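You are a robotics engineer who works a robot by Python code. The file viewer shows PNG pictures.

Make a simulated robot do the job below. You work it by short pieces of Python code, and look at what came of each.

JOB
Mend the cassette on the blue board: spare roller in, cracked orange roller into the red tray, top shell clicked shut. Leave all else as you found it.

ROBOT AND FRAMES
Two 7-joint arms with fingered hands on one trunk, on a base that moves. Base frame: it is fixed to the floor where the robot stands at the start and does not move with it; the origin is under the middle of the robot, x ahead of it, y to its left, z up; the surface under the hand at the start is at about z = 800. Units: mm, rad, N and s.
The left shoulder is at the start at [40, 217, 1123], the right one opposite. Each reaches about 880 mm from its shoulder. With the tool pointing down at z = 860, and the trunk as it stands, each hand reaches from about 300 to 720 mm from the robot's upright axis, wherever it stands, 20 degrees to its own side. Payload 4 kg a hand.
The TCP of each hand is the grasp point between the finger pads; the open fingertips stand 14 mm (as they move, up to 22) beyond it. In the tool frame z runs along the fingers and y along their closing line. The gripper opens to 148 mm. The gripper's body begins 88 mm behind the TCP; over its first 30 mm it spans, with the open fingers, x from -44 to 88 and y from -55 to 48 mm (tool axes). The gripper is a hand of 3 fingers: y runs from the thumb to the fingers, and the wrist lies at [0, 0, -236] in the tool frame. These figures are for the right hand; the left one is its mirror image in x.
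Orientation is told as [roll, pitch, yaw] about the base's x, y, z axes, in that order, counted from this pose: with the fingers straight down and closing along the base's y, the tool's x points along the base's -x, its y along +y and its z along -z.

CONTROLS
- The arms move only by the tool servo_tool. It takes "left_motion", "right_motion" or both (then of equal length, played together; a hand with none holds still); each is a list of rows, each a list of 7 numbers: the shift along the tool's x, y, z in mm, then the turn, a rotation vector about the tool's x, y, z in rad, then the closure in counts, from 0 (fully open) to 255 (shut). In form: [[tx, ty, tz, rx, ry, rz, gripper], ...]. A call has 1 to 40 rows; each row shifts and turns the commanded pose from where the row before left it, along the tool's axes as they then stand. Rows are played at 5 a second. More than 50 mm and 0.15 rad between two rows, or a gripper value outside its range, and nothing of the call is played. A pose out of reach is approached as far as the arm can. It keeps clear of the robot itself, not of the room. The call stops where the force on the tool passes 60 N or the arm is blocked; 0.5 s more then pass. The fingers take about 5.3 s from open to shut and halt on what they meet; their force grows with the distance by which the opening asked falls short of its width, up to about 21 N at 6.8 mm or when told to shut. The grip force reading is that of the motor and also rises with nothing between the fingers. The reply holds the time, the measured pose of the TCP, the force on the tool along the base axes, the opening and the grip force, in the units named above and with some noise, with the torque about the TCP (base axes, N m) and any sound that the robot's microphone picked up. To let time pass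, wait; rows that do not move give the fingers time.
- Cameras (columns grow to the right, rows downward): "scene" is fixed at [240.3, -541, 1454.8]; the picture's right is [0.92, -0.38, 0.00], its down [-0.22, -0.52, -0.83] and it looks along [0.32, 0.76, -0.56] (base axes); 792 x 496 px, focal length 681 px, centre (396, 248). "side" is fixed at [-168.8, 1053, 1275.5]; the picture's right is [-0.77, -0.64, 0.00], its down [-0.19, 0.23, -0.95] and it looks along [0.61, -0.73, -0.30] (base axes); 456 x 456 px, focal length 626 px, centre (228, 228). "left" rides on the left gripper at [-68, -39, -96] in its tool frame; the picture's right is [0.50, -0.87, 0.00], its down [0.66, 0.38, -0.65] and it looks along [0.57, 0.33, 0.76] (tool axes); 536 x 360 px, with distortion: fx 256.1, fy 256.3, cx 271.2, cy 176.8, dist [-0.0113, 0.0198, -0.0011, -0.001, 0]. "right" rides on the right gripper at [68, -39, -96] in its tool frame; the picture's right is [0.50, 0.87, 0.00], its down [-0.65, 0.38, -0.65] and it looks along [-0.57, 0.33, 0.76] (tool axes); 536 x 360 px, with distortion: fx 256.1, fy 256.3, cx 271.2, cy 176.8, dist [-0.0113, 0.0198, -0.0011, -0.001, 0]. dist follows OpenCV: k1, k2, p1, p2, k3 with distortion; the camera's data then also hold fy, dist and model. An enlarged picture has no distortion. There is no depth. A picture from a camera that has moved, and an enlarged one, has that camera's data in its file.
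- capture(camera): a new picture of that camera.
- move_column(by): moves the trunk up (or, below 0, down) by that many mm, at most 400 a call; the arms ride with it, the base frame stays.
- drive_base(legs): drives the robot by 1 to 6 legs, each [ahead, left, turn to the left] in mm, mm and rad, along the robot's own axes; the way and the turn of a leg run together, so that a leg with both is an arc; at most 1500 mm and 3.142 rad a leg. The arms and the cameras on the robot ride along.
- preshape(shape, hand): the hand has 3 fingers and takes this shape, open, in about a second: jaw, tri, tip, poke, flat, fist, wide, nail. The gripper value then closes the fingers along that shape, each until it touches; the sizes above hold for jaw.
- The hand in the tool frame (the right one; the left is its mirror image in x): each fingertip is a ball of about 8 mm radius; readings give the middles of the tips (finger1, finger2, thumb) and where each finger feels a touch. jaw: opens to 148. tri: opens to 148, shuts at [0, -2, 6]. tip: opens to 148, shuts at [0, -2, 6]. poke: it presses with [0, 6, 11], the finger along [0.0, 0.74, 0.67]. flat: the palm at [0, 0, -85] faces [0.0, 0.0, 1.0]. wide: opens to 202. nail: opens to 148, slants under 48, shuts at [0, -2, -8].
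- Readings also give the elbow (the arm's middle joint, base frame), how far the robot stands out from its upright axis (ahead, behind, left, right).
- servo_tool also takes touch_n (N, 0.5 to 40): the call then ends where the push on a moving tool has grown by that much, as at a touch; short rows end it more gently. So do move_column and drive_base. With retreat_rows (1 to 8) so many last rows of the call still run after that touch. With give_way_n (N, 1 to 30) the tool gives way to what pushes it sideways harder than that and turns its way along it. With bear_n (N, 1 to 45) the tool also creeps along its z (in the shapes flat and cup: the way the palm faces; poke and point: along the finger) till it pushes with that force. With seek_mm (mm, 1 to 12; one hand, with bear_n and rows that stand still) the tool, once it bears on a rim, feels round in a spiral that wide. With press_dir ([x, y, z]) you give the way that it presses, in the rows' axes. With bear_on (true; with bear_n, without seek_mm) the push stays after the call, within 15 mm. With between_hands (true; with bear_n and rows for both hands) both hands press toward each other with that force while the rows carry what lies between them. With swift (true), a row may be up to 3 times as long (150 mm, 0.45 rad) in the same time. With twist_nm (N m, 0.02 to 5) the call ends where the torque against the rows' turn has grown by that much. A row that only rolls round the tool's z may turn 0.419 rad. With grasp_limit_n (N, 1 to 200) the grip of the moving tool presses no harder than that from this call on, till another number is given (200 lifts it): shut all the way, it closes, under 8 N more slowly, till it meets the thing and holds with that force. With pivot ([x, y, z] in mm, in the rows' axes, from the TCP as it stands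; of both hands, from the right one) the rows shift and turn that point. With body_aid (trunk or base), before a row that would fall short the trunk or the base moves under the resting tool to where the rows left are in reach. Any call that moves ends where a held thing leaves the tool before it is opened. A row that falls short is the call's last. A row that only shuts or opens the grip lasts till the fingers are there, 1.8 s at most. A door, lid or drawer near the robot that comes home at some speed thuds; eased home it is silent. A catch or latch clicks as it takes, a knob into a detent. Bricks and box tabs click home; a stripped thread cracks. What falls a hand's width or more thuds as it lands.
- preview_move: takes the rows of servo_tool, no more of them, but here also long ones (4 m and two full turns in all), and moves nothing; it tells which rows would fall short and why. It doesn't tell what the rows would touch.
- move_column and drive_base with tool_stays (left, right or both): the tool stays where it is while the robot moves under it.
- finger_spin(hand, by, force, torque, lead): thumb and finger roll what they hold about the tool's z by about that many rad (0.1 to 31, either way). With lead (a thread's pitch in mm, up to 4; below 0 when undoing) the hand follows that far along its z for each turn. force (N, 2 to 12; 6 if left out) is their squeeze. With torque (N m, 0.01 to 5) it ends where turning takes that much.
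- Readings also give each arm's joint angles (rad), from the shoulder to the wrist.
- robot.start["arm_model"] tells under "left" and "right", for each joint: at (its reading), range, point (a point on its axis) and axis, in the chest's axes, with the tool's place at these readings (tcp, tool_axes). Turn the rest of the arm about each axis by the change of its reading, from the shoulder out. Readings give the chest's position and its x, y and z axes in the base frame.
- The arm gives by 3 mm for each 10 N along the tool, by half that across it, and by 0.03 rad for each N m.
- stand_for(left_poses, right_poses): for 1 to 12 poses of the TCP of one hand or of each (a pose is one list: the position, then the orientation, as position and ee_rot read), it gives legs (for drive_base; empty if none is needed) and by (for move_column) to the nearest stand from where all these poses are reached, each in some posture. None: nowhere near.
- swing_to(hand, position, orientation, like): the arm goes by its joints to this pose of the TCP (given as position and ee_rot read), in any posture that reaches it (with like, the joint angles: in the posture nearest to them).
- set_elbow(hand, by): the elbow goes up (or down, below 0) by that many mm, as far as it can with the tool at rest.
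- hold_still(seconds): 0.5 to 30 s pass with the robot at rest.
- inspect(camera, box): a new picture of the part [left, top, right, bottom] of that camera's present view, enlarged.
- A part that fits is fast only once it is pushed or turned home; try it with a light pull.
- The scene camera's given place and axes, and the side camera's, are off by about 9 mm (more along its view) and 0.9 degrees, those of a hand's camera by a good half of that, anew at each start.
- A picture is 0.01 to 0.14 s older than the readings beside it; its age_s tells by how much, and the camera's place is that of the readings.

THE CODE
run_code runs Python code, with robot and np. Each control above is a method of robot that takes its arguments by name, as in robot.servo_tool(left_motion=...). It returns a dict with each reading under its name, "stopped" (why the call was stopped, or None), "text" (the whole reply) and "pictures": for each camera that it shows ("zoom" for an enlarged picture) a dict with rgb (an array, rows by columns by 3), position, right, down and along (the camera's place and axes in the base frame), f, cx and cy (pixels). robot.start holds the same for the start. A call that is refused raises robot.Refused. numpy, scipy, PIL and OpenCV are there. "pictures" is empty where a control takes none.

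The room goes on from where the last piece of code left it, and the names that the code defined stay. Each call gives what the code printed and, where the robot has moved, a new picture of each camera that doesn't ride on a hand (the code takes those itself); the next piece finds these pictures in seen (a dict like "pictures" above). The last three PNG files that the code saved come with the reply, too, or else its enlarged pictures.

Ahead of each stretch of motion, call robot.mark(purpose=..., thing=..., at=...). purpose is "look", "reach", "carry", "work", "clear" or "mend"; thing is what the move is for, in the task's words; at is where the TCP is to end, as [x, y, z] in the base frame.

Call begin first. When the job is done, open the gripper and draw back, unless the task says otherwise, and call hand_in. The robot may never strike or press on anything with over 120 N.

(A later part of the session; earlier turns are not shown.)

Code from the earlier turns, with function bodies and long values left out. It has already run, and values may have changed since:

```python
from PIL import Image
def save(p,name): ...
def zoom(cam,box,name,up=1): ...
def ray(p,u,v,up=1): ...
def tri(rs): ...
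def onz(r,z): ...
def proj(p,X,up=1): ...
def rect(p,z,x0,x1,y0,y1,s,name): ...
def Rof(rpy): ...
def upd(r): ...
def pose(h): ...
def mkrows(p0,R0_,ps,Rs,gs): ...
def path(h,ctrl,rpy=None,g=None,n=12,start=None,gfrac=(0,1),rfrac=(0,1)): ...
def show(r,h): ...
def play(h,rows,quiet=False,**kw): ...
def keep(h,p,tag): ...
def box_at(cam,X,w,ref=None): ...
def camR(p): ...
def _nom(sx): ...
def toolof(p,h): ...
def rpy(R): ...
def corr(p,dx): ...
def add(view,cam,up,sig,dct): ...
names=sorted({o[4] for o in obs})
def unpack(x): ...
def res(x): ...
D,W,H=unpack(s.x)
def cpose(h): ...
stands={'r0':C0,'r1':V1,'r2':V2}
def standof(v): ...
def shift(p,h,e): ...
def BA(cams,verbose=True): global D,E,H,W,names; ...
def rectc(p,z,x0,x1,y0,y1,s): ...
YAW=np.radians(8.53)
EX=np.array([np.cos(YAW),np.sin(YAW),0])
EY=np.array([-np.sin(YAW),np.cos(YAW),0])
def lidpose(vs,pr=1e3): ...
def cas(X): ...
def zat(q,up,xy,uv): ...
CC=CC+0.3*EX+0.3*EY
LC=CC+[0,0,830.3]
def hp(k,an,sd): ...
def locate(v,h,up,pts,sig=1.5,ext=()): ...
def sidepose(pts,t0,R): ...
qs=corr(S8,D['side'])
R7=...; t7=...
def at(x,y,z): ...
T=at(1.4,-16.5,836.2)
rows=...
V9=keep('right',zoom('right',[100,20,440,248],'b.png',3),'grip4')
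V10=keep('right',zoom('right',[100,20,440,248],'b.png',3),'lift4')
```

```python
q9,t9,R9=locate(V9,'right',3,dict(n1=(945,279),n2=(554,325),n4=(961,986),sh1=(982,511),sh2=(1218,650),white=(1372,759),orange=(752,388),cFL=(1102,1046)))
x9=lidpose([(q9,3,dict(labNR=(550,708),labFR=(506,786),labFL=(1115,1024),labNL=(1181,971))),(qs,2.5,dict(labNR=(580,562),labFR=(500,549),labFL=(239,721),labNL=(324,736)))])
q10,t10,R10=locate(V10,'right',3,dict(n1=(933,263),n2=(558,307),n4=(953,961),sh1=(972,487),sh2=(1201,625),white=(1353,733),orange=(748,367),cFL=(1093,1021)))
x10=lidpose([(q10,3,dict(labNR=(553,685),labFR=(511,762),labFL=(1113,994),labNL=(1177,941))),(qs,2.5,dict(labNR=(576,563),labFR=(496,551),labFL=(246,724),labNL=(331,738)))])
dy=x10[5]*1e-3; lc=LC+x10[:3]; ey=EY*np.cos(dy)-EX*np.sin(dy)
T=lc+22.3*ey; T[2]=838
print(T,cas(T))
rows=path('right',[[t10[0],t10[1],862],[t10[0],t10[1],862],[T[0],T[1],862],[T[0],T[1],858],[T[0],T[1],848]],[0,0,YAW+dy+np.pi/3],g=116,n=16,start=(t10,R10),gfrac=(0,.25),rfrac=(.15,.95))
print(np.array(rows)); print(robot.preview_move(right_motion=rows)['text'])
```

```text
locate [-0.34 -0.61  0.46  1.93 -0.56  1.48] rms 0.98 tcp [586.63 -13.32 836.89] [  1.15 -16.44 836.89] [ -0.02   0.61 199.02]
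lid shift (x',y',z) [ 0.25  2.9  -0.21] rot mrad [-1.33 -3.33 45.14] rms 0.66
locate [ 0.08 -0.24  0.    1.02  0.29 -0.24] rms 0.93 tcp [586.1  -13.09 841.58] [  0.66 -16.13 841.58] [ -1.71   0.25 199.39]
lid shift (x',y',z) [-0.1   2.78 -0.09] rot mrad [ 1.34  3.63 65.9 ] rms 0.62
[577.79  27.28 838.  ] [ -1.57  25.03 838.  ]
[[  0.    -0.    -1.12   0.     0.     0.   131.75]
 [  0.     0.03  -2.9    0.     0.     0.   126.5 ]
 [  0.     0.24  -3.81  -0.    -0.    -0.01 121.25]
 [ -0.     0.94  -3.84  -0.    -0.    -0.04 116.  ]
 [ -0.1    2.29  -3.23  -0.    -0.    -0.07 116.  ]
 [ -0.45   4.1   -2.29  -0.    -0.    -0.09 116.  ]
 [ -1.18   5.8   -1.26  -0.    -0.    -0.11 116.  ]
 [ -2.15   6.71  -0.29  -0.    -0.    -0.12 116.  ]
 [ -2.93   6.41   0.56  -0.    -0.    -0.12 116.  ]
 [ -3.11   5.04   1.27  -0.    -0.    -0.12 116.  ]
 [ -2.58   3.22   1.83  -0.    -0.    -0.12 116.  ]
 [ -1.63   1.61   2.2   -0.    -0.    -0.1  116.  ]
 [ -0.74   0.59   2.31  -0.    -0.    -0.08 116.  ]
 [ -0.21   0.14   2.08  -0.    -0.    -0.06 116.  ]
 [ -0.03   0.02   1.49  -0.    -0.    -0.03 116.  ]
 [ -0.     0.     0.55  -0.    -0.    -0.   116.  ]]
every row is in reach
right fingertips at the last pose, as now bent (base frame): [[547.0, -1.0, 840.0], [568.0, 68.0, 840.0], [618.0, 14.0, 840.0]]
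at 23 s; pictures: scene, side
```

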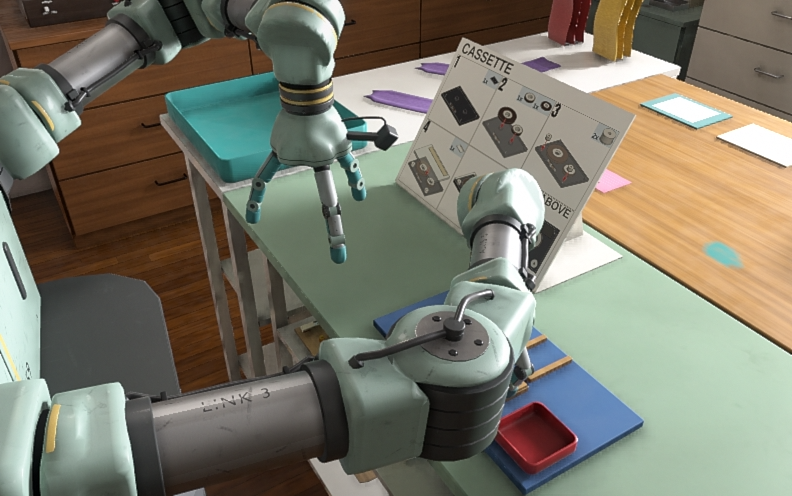

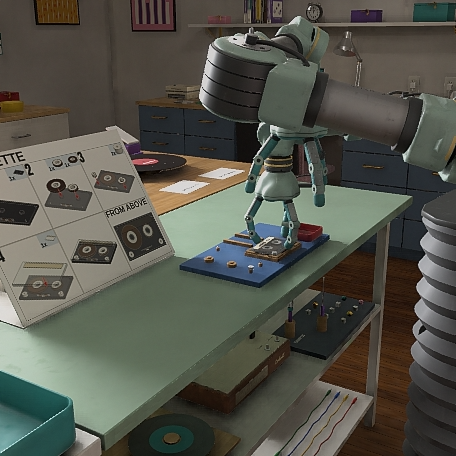

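```python
robot.mark(purpose='mend',thing='top shell',at=[T[0],T[1],836.3])
Rg=Rof([0,0,YAW+dy+np.pi/3])
rows=path('right',[[t10[0],t10[1],860],[t10[0],t10[1],864],[T[0],T[1],866],[T[0],T[1],862],[T[0],T[1],858],[T[0],T[1],838]],[0,0,YAW+dy+np.pi/3],g=116,n=18,start=(t10,R10),gfrac=(0,.2),rfrac=(.08,.72))
r=play('right',rows)
V11=keep('right',zoom('right',[70,0,470,268],'b.png',3),'C')
S13=zoom('side',[232,200,308,276],'c.png',2.5)
q=corr(V11,D['right']); print({k:proj(q,W[k],3).round(0).tolist() for k in names})
```

```text
stopped: None
  clock: 27.3
  right_position: [579.4, 27.4, 836.7]
  right_ee_rot: [0.002, -0.002, 1.257]
  right_contact_force: [0.5, 0.7, -0.5]
  right_ft_torque: [0.01, -0.01, 0.0]
  right_opening: 80.1
  right_gripper_force: 0.0
  right_shape: jaw
  right_fingertips: [[41.6, 24.0, 6.0], [-41.6, 24.0, 6.2], [-0.2, -47.5, 5.9]]
  right_joint angles: [1.531, 0.026, -1.67, 1.056, -2.1, 1.756, 0.803]
  right_elbow: [405.7, -194.4, 1105.1]
  right joints allow a turn about the tool's z of: [2.443, -3.84]
  robot x, y, heading: [2.6, 0.4, 0.002]
  chest position: [5.5, 0.8, 1122.4]
{'cFL': [539.0, 799.0], 'cNL': [1064.0, 822.0], 'hubL': [789.0, 630.0], 'hubS': [811.0, 266.0], 'labFL': [590.0, 769.0], 'labFR': [504.0, -39.0], 'labNL': [689.0, 772.0], 'labNR': [676.0, -27.0], 'n1': [1275.0, 182.0], 'n2': [1113.0, -211.0], 'n3': [670.0, -257.0], 'n4': [519.0, 661.0], 'n5': [689.0, 805.0], 'orange': [1149.0, 54.0], 'peg': [904.0, 969.0], 'sh1': [1084.0, 349.0], 'sh2': [1024.0, 601.0], 'spare': [880.0, 1103.0], 'white': [980.0, 757.0]}
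at 27 s; pictures: scene, side, b.png, c.png
```

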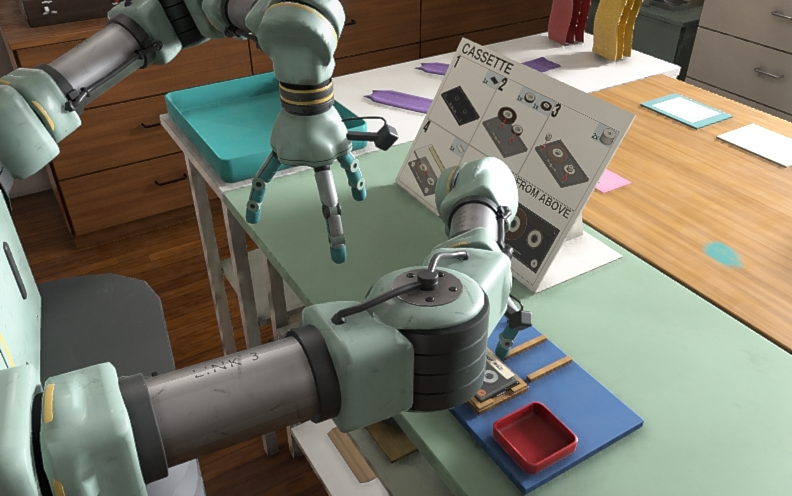

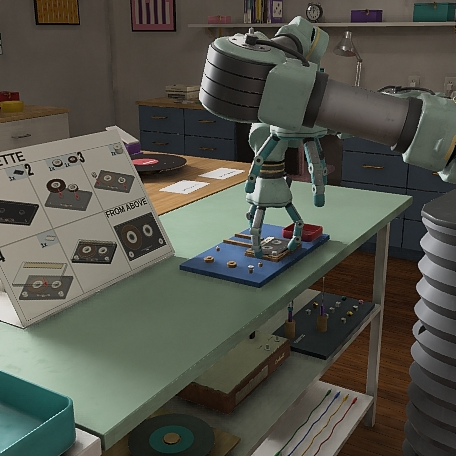

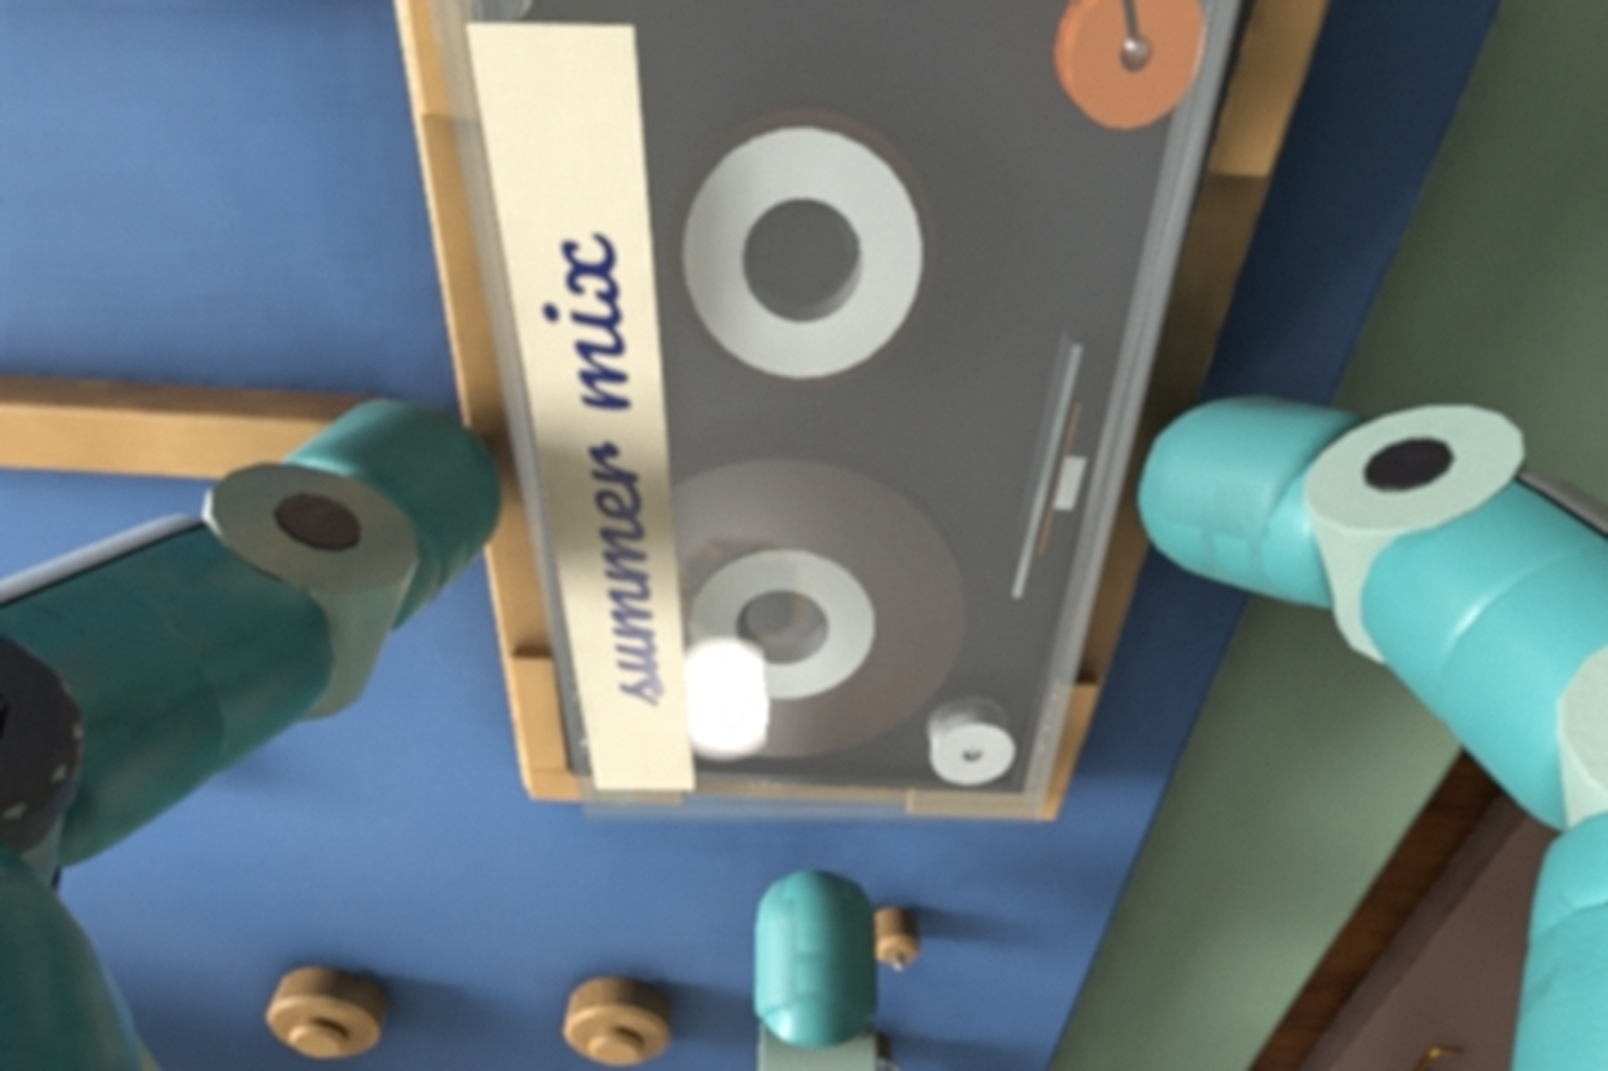

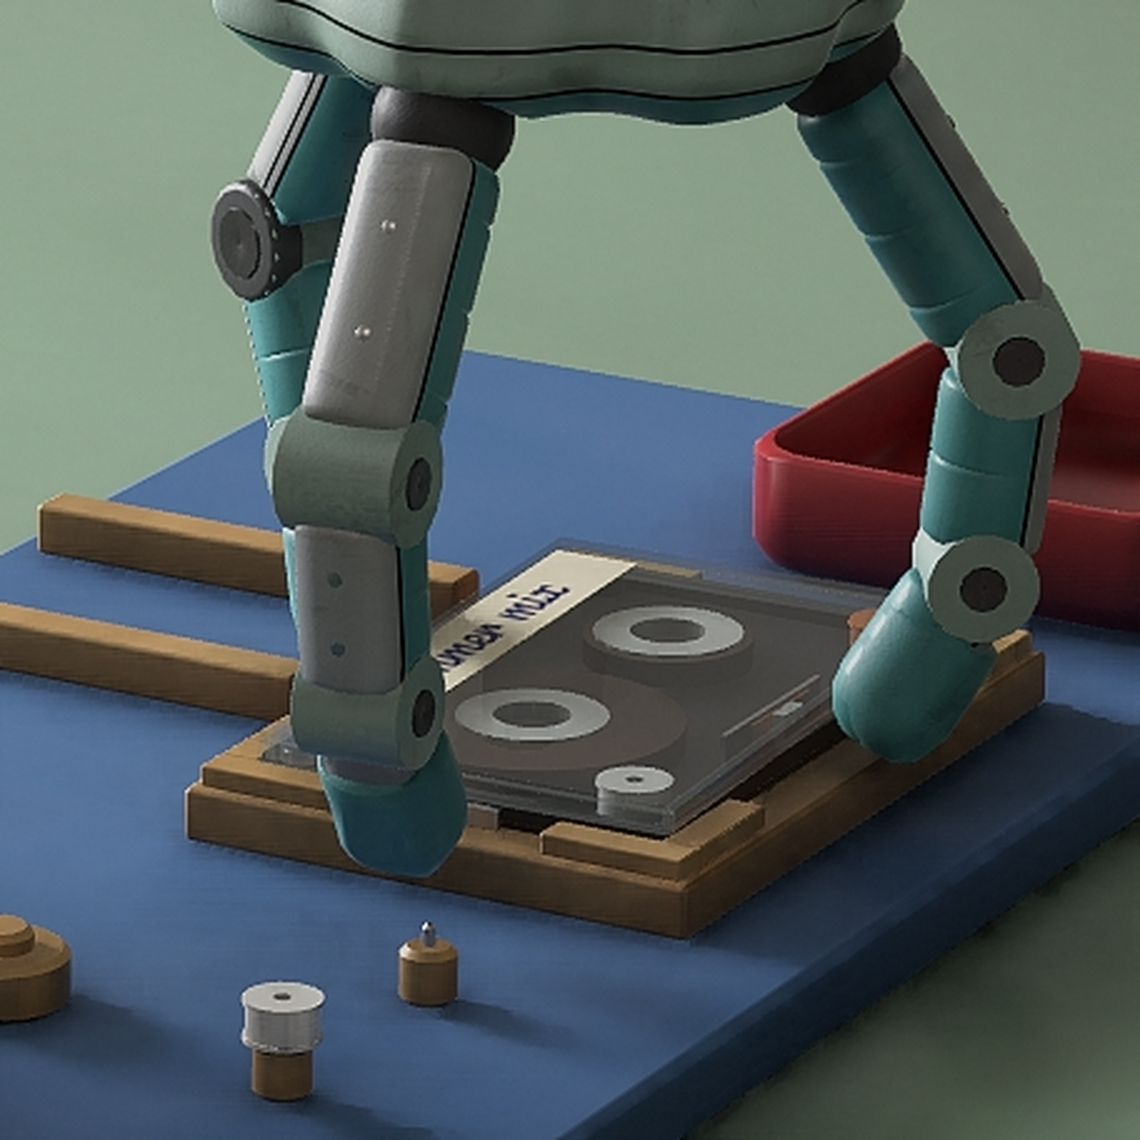

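```python
stands['r11']=V11
add(V11,'right',3,2,dict(n1=(1268,177),n4=(512,657),sh1=(1077,345),sh2=(1017,598),white=(972,753),cFL=(532,799),cNL=(1055,820),orange=(1132,53),peg=(899,964)))
BA(['side','scene','right'])
robot.mark(purpose='reach',thing='top shell',at=[T[0],T[1],836.3])
t11,R11=toolof(shift(V11,'right',E['r11']),'right')
dz=t11[2]-(W['n1'][2]-824.51+835.7); print(dz)
r=play('right',[[0,0,0,0,0,0,127],[0,0,dz*.3,0,0,0,127],[0,0,dz*.7,0,0,0,127],[0,0,0,0,0,0,127],[0,0,0,0,0,0,127]])
```

```text
rms 0.49116994904757216 worst [(212, 2.2), (198, 1.9), (206, 1.8), (226, 1.5), (210, -1.4)] 176 22 26
side [ 6.06 -1.33 17.57 -3.25 -4.43  3.11]
scene [-0.18  4.54 -5.71 -5.39  4.19  2.5 ]
right [-2.   -3.7   6.57 -2.77  2.83 -1.49]
cFL [612.5   63.37 824.19]
cNL [537.87  51.7  824.81]
hubL [584.11  24.18 827.41]
hubS [590.47 -17.44 827.35]
labFL [605.39  49.56 830.24]
labFR [618.16 -35.21 830.25]
labNL [592.67  47.37 830.26]
labNR [605.33 -37.21 830.45]
n1 [550.51 -32.7  824.58]
n2 [575.67 -54.41 824.33]
n3 [608.01 -49.95 824.01]
n4 [616.09  38.5  823.95]
n5 [591.41  60.34 824.04]
orange [567.31 -39.6  828.07]
peg [550.18  92.61 823.95]
sh1 [562.59 -15.45 827.45]
sh2 [557.97  14.28 827.39]
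spare [544.08 132.21 826.9 ]
white [555.43  38.63 828.25]
{'d100': array([ 66.35, -14.21,   8.33]), 'd85': array([ 61.49, -12.88,   8.34]), 'm100': array([ 66.75, -48.17,   9.25]), 'm85': array([ 64.6 , -46.44,   8.95])}
r0 [-0.49  0.61 -0.77 -0.15  0.76 -0.21] [ 494.92 -248.9  1044.04] [0.55 2.58 0.07]
r1 [ 0.36  0.35 -0.97 -1.04 -0.32  0.23] [584.4   -6.84 906.97] [  0.28  -1.4  142.82]
r2 [ 0.47 -0.33  0.86  0.33 -0.05 -0.07] [585.69  -9.8  847.88] [ -0.16  -0.68 152.21]
r3 [ 0.3  -0.54  0.66  0.05  0.19  0.91] [584.09  -8.12 835.92] [ -7.16  -0.37 153.84]
r11 [-0.63  0.04  0.24  0.18  0.4  -0.23] [578.66  26.72 837.68] [   3.75   -0.11 1256.96]
1.9093683463951265
stopped: None
  clock: 28.8
  right_position: [578.2, 25.8, 835.6]
  right_ee_rot: [0.002, -0.001, 1.257]
  right_contact_force: [0.2, -0.1, -0.4]
  right_mean force: [0.36, 0.05, 0.5]
  right_ft_torque: [-0.01, -0.01, 0.02]
  right_opening: 75.8
  right_gripper_force: 0.2
  right_shape: jaw
  right_fingertips: [[38.8, 22.8, 6.4], [-39.6, 22.6, 6.5], [0.3, -46.7, 6.2]]
  right_touch: [[39.5, 19.3, 12.6], -, -]
  right_joint angles: [1.527, 0.026, -1.672, 1.058, -2.101, 1.754, 0.805]
  right_elbow: [404.7, -197.5, 1104.0]
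  right joints allow a turn about the tool's z of: [2.443, -3.84]
  robot x, y, heading: [2.6, 0.4, 0.002]
  chest position: [5.5, 0.8, 1122.4]
at 29 s; pictures: scene, side
```

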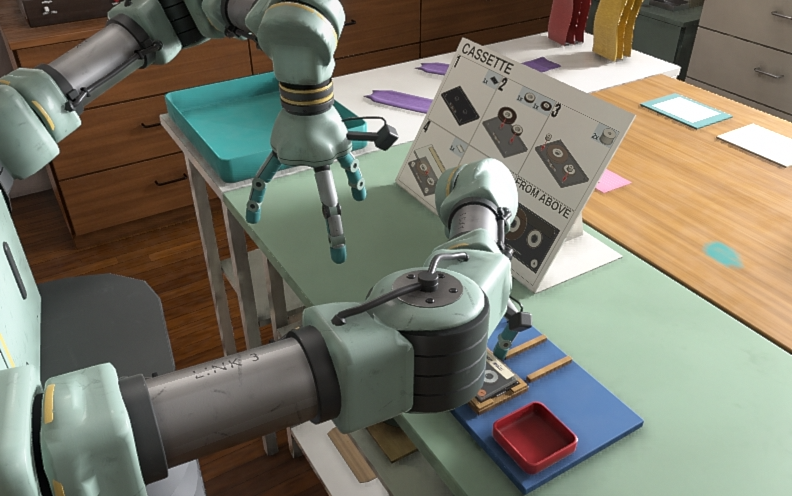

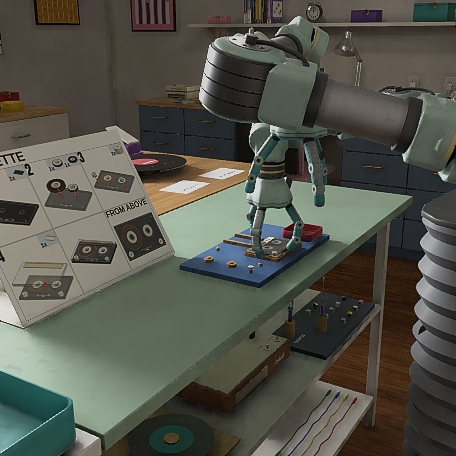

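```python
r=play('right',[[0,0,1.0,0,0,0,127],[0,0,0,0,0,0,127],[0,0,0,0,0,0,135],[0,0,0,0,0,0,145],[0,0,0,0,0,0,145],[0,0,0,0,0,0,145]],grasp_limit_n=5)
V12=keep('right',zoom('right',[70,0,470,268],'b.png',3),'Cgrip')
S14=zoom('side',[232,200,308,276],'c.png',2.5)
```

```text
stopped: None
  clock: 30.4
  right_position: [578.1, 25.9, 835.4]
  right_ee_rot: [0.005, 0.003, 1.258]
  right_contact_force: [0.4, -0.6, 3.7]
  right_mean force: [-0.17, -1.16, 3.11]
  right_ft_torque: [-0.12, 0.09, 0.05]
  right_opening: 67.0
  right_gripper_force: 5.6
  right_shape: jaw
  right_fingertips: [[39.0, 22.3, 5.5], [-31.7, 18.3, 4.6], [0.0, -42.4, 6.5]]
  right_touch: [[36.4, 18.3, 8.3], [-25.9, 15.0, 5.9], [2.9, -38.6, 5.4]]
  right_joint angles: [1.529, 0.023, -1.674, 1.049, -2.1, 1.758, 0.799]
  right_elbow: [405.3, -195.5, 1104.3]
  right joints allow a turn about the tool's z of: [2.443, -3.84]
  robot x, y, heading: [2.6, 0.4, 0.002]
  chest position: [5.1, 0.6, 1122.4]
at 30 s; pictures: scene, side, b.png, c.png
```

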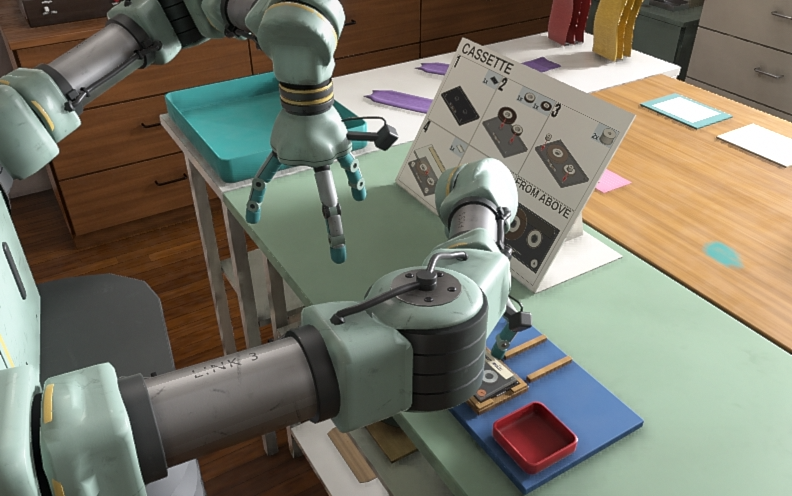

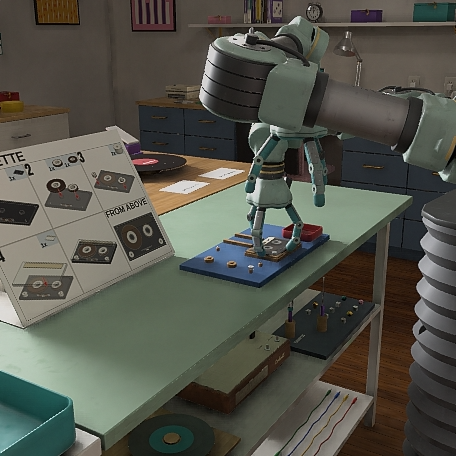

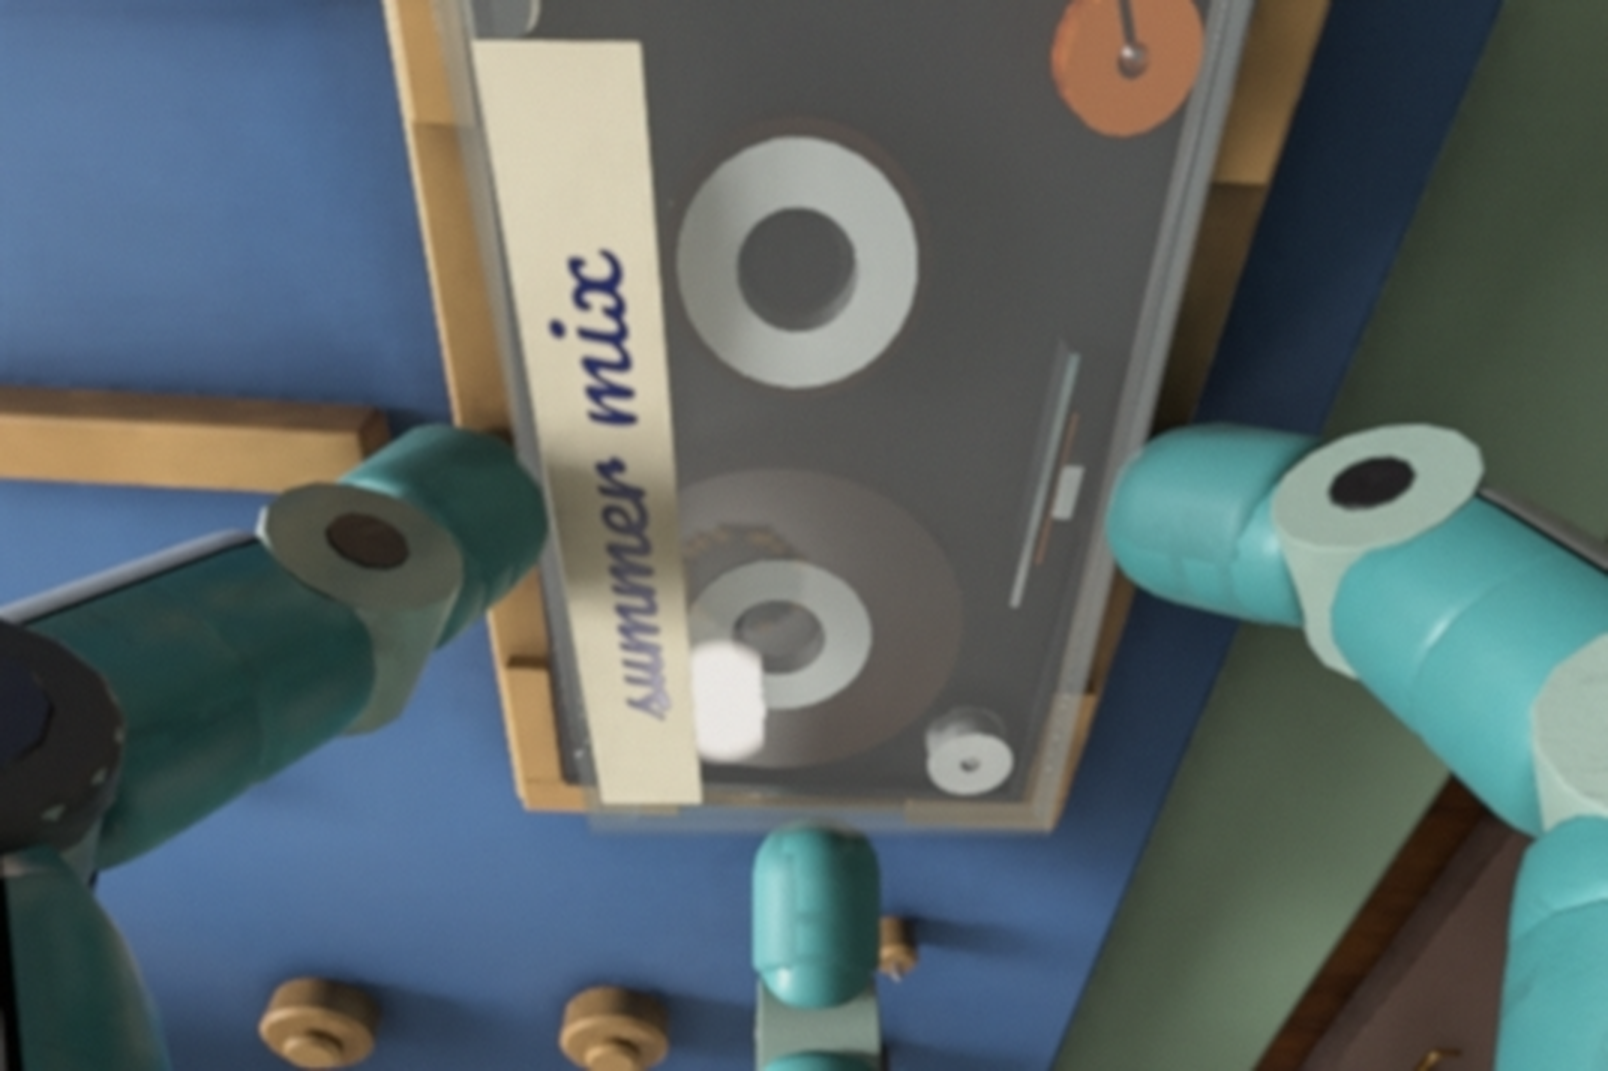

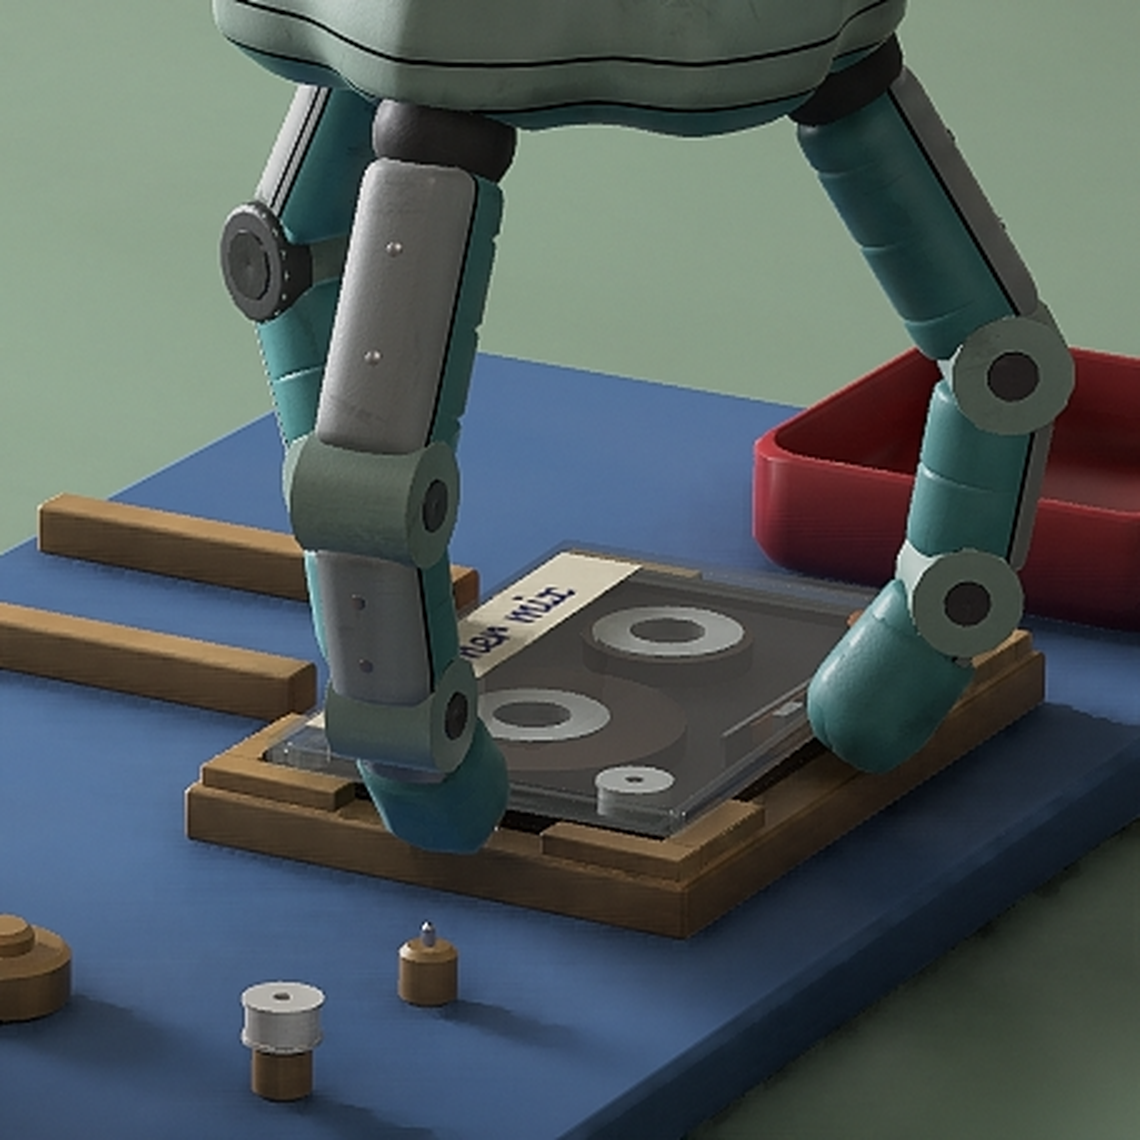

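```python
robot.mark(purpose='carry',thing='top shell',at=[T[0],T[1],840])
r=play('right',[[0,0,-z,0,0,0,145] for z in (1,1.5,1.5)])
V13=keep('right',zoom('right',[70,0,470,268],'b.png',3),'Clift')
S15=zoom('side',[232,200,308,276],'c.png',2.5)
```

```text
stopped: None
  clock: 31.4
  right_position: [577.7, 26.6, 837.0]
  right_ee_rot: [0.004, -0.001, 1.255]
  right_contact_force: [-0.2, -0.7, 0.0]
  right_ft_torque: [-0.02, 0.05, -0.01]
  right_opening: 66.5
  right_gripper_force: 5.3
  right_shape: jaw
  right_fingertips: [[37.3, 21.8, 6.7], [-31.7, 18.3, 4.6], [-0.3, -41.8, 6.0]]
  right_touch: [[33.2, 18.3, 8.3], [-24.8, 14.9, 7.8], [2.2, -38.0, 8.3]]
  right_joint angles: [1.532, 0.026, -1.672, 1.056, -2.098, 1.758, 0.801]
  right_elbow: [406.9, -195.5, 1106.5]
  right joints allow a turn about the tool's z of: [2.443, -3.84]
  robot x, y, heading: [2.6, 0.4, 0.002]
  chest position: [5.5, 0.8, 1122.4]
at 31 s; pictures: scene, side, b.png, c.png
```

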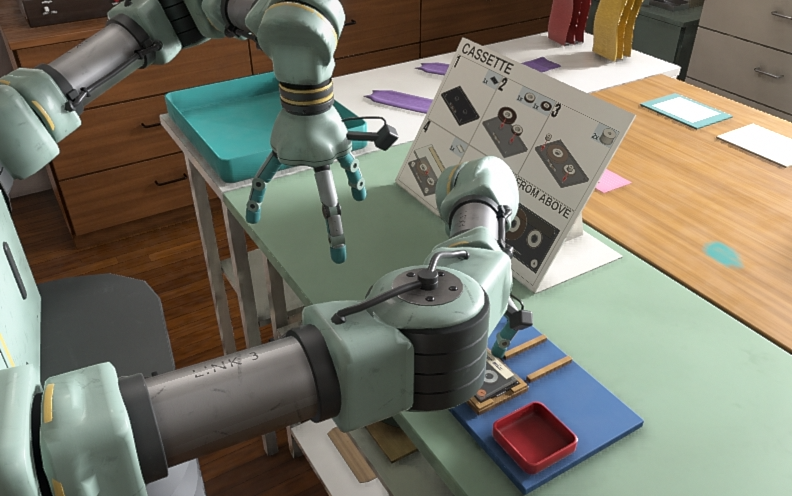

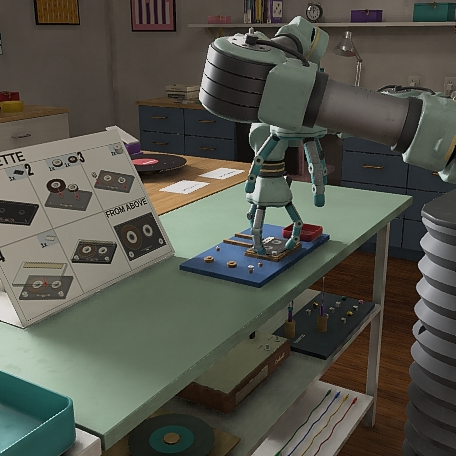

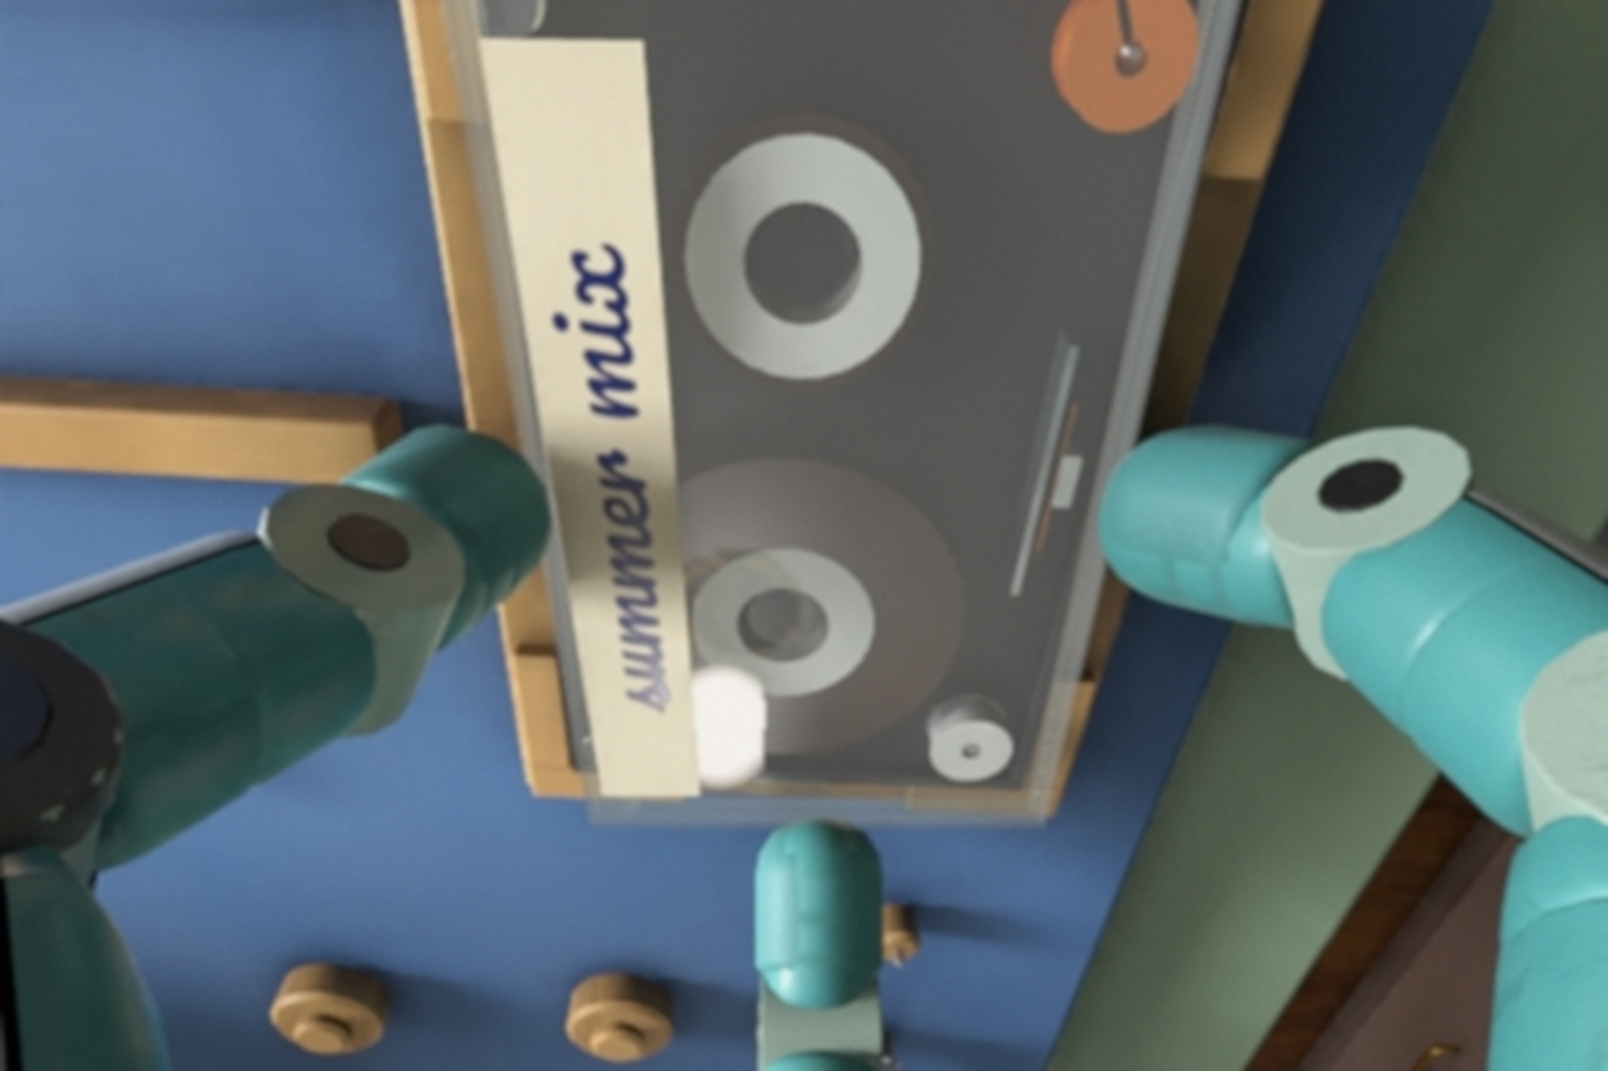

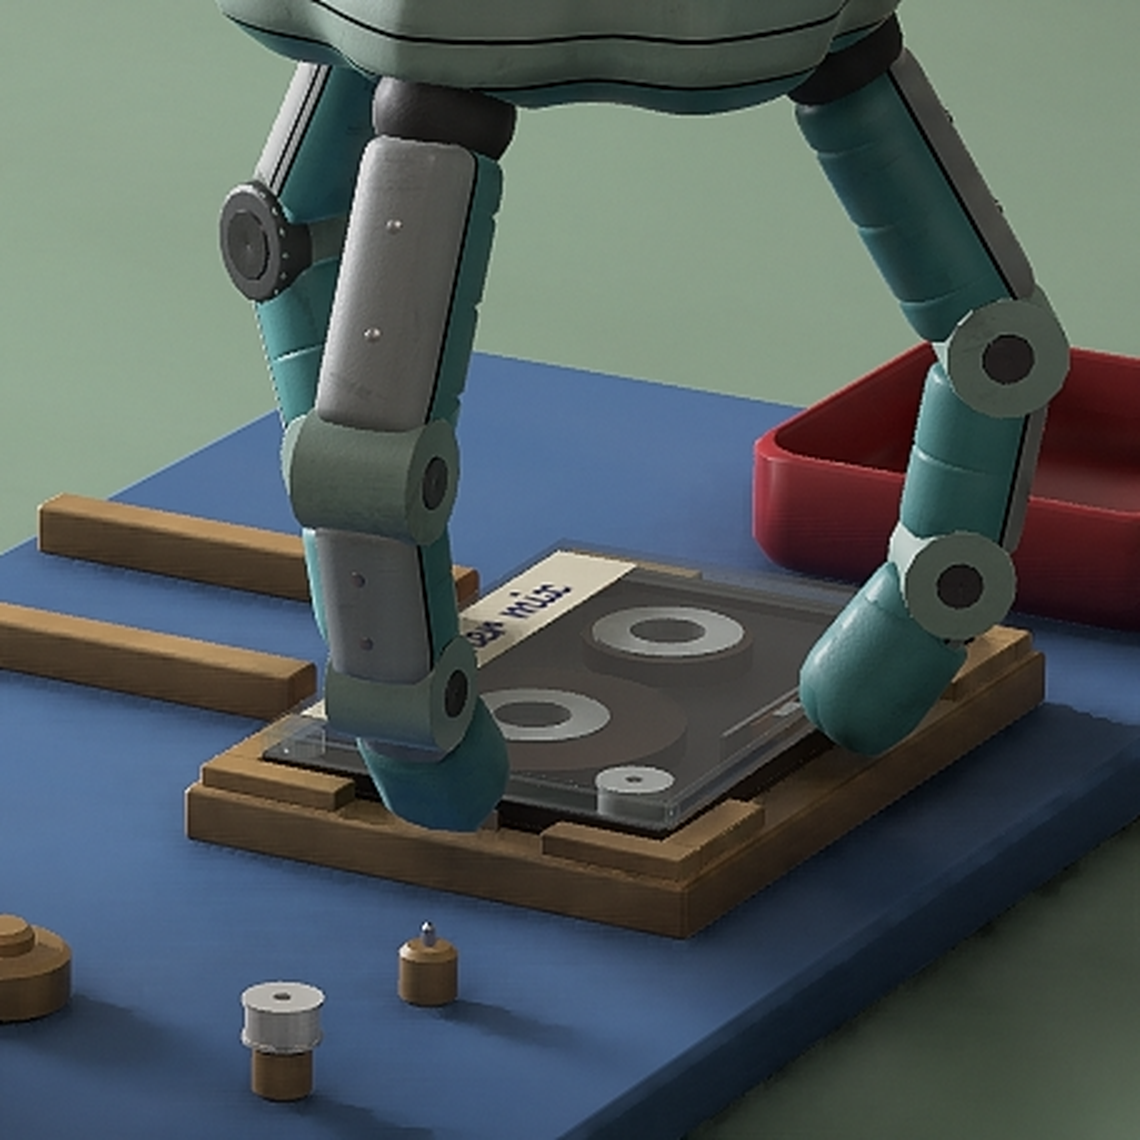

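```python
S16=zoom('side',[232,200,308,276],'c.png',2.5)
def crop(p,box,s): return np.asarray(Image.fromarray(np.asarray(p['rgb']).astype(np.uint8)).crop(box).resize((int((box[2]-box[0])*s),int((box[3]-box[1])*s)),Image.LANCZOS))
Image.fromarray(np.vstack([crop(s_,(90,270,380,345),5) for s_ in (S13,S14,S15,S16)])).save('c.png')
Sc=zoom('scene',[440,335,572,418],'a.png',2)
print(robot.capture(camera='right')['text'])
```

```text
taken
at 31 s; pictures: c.png, a.png
```

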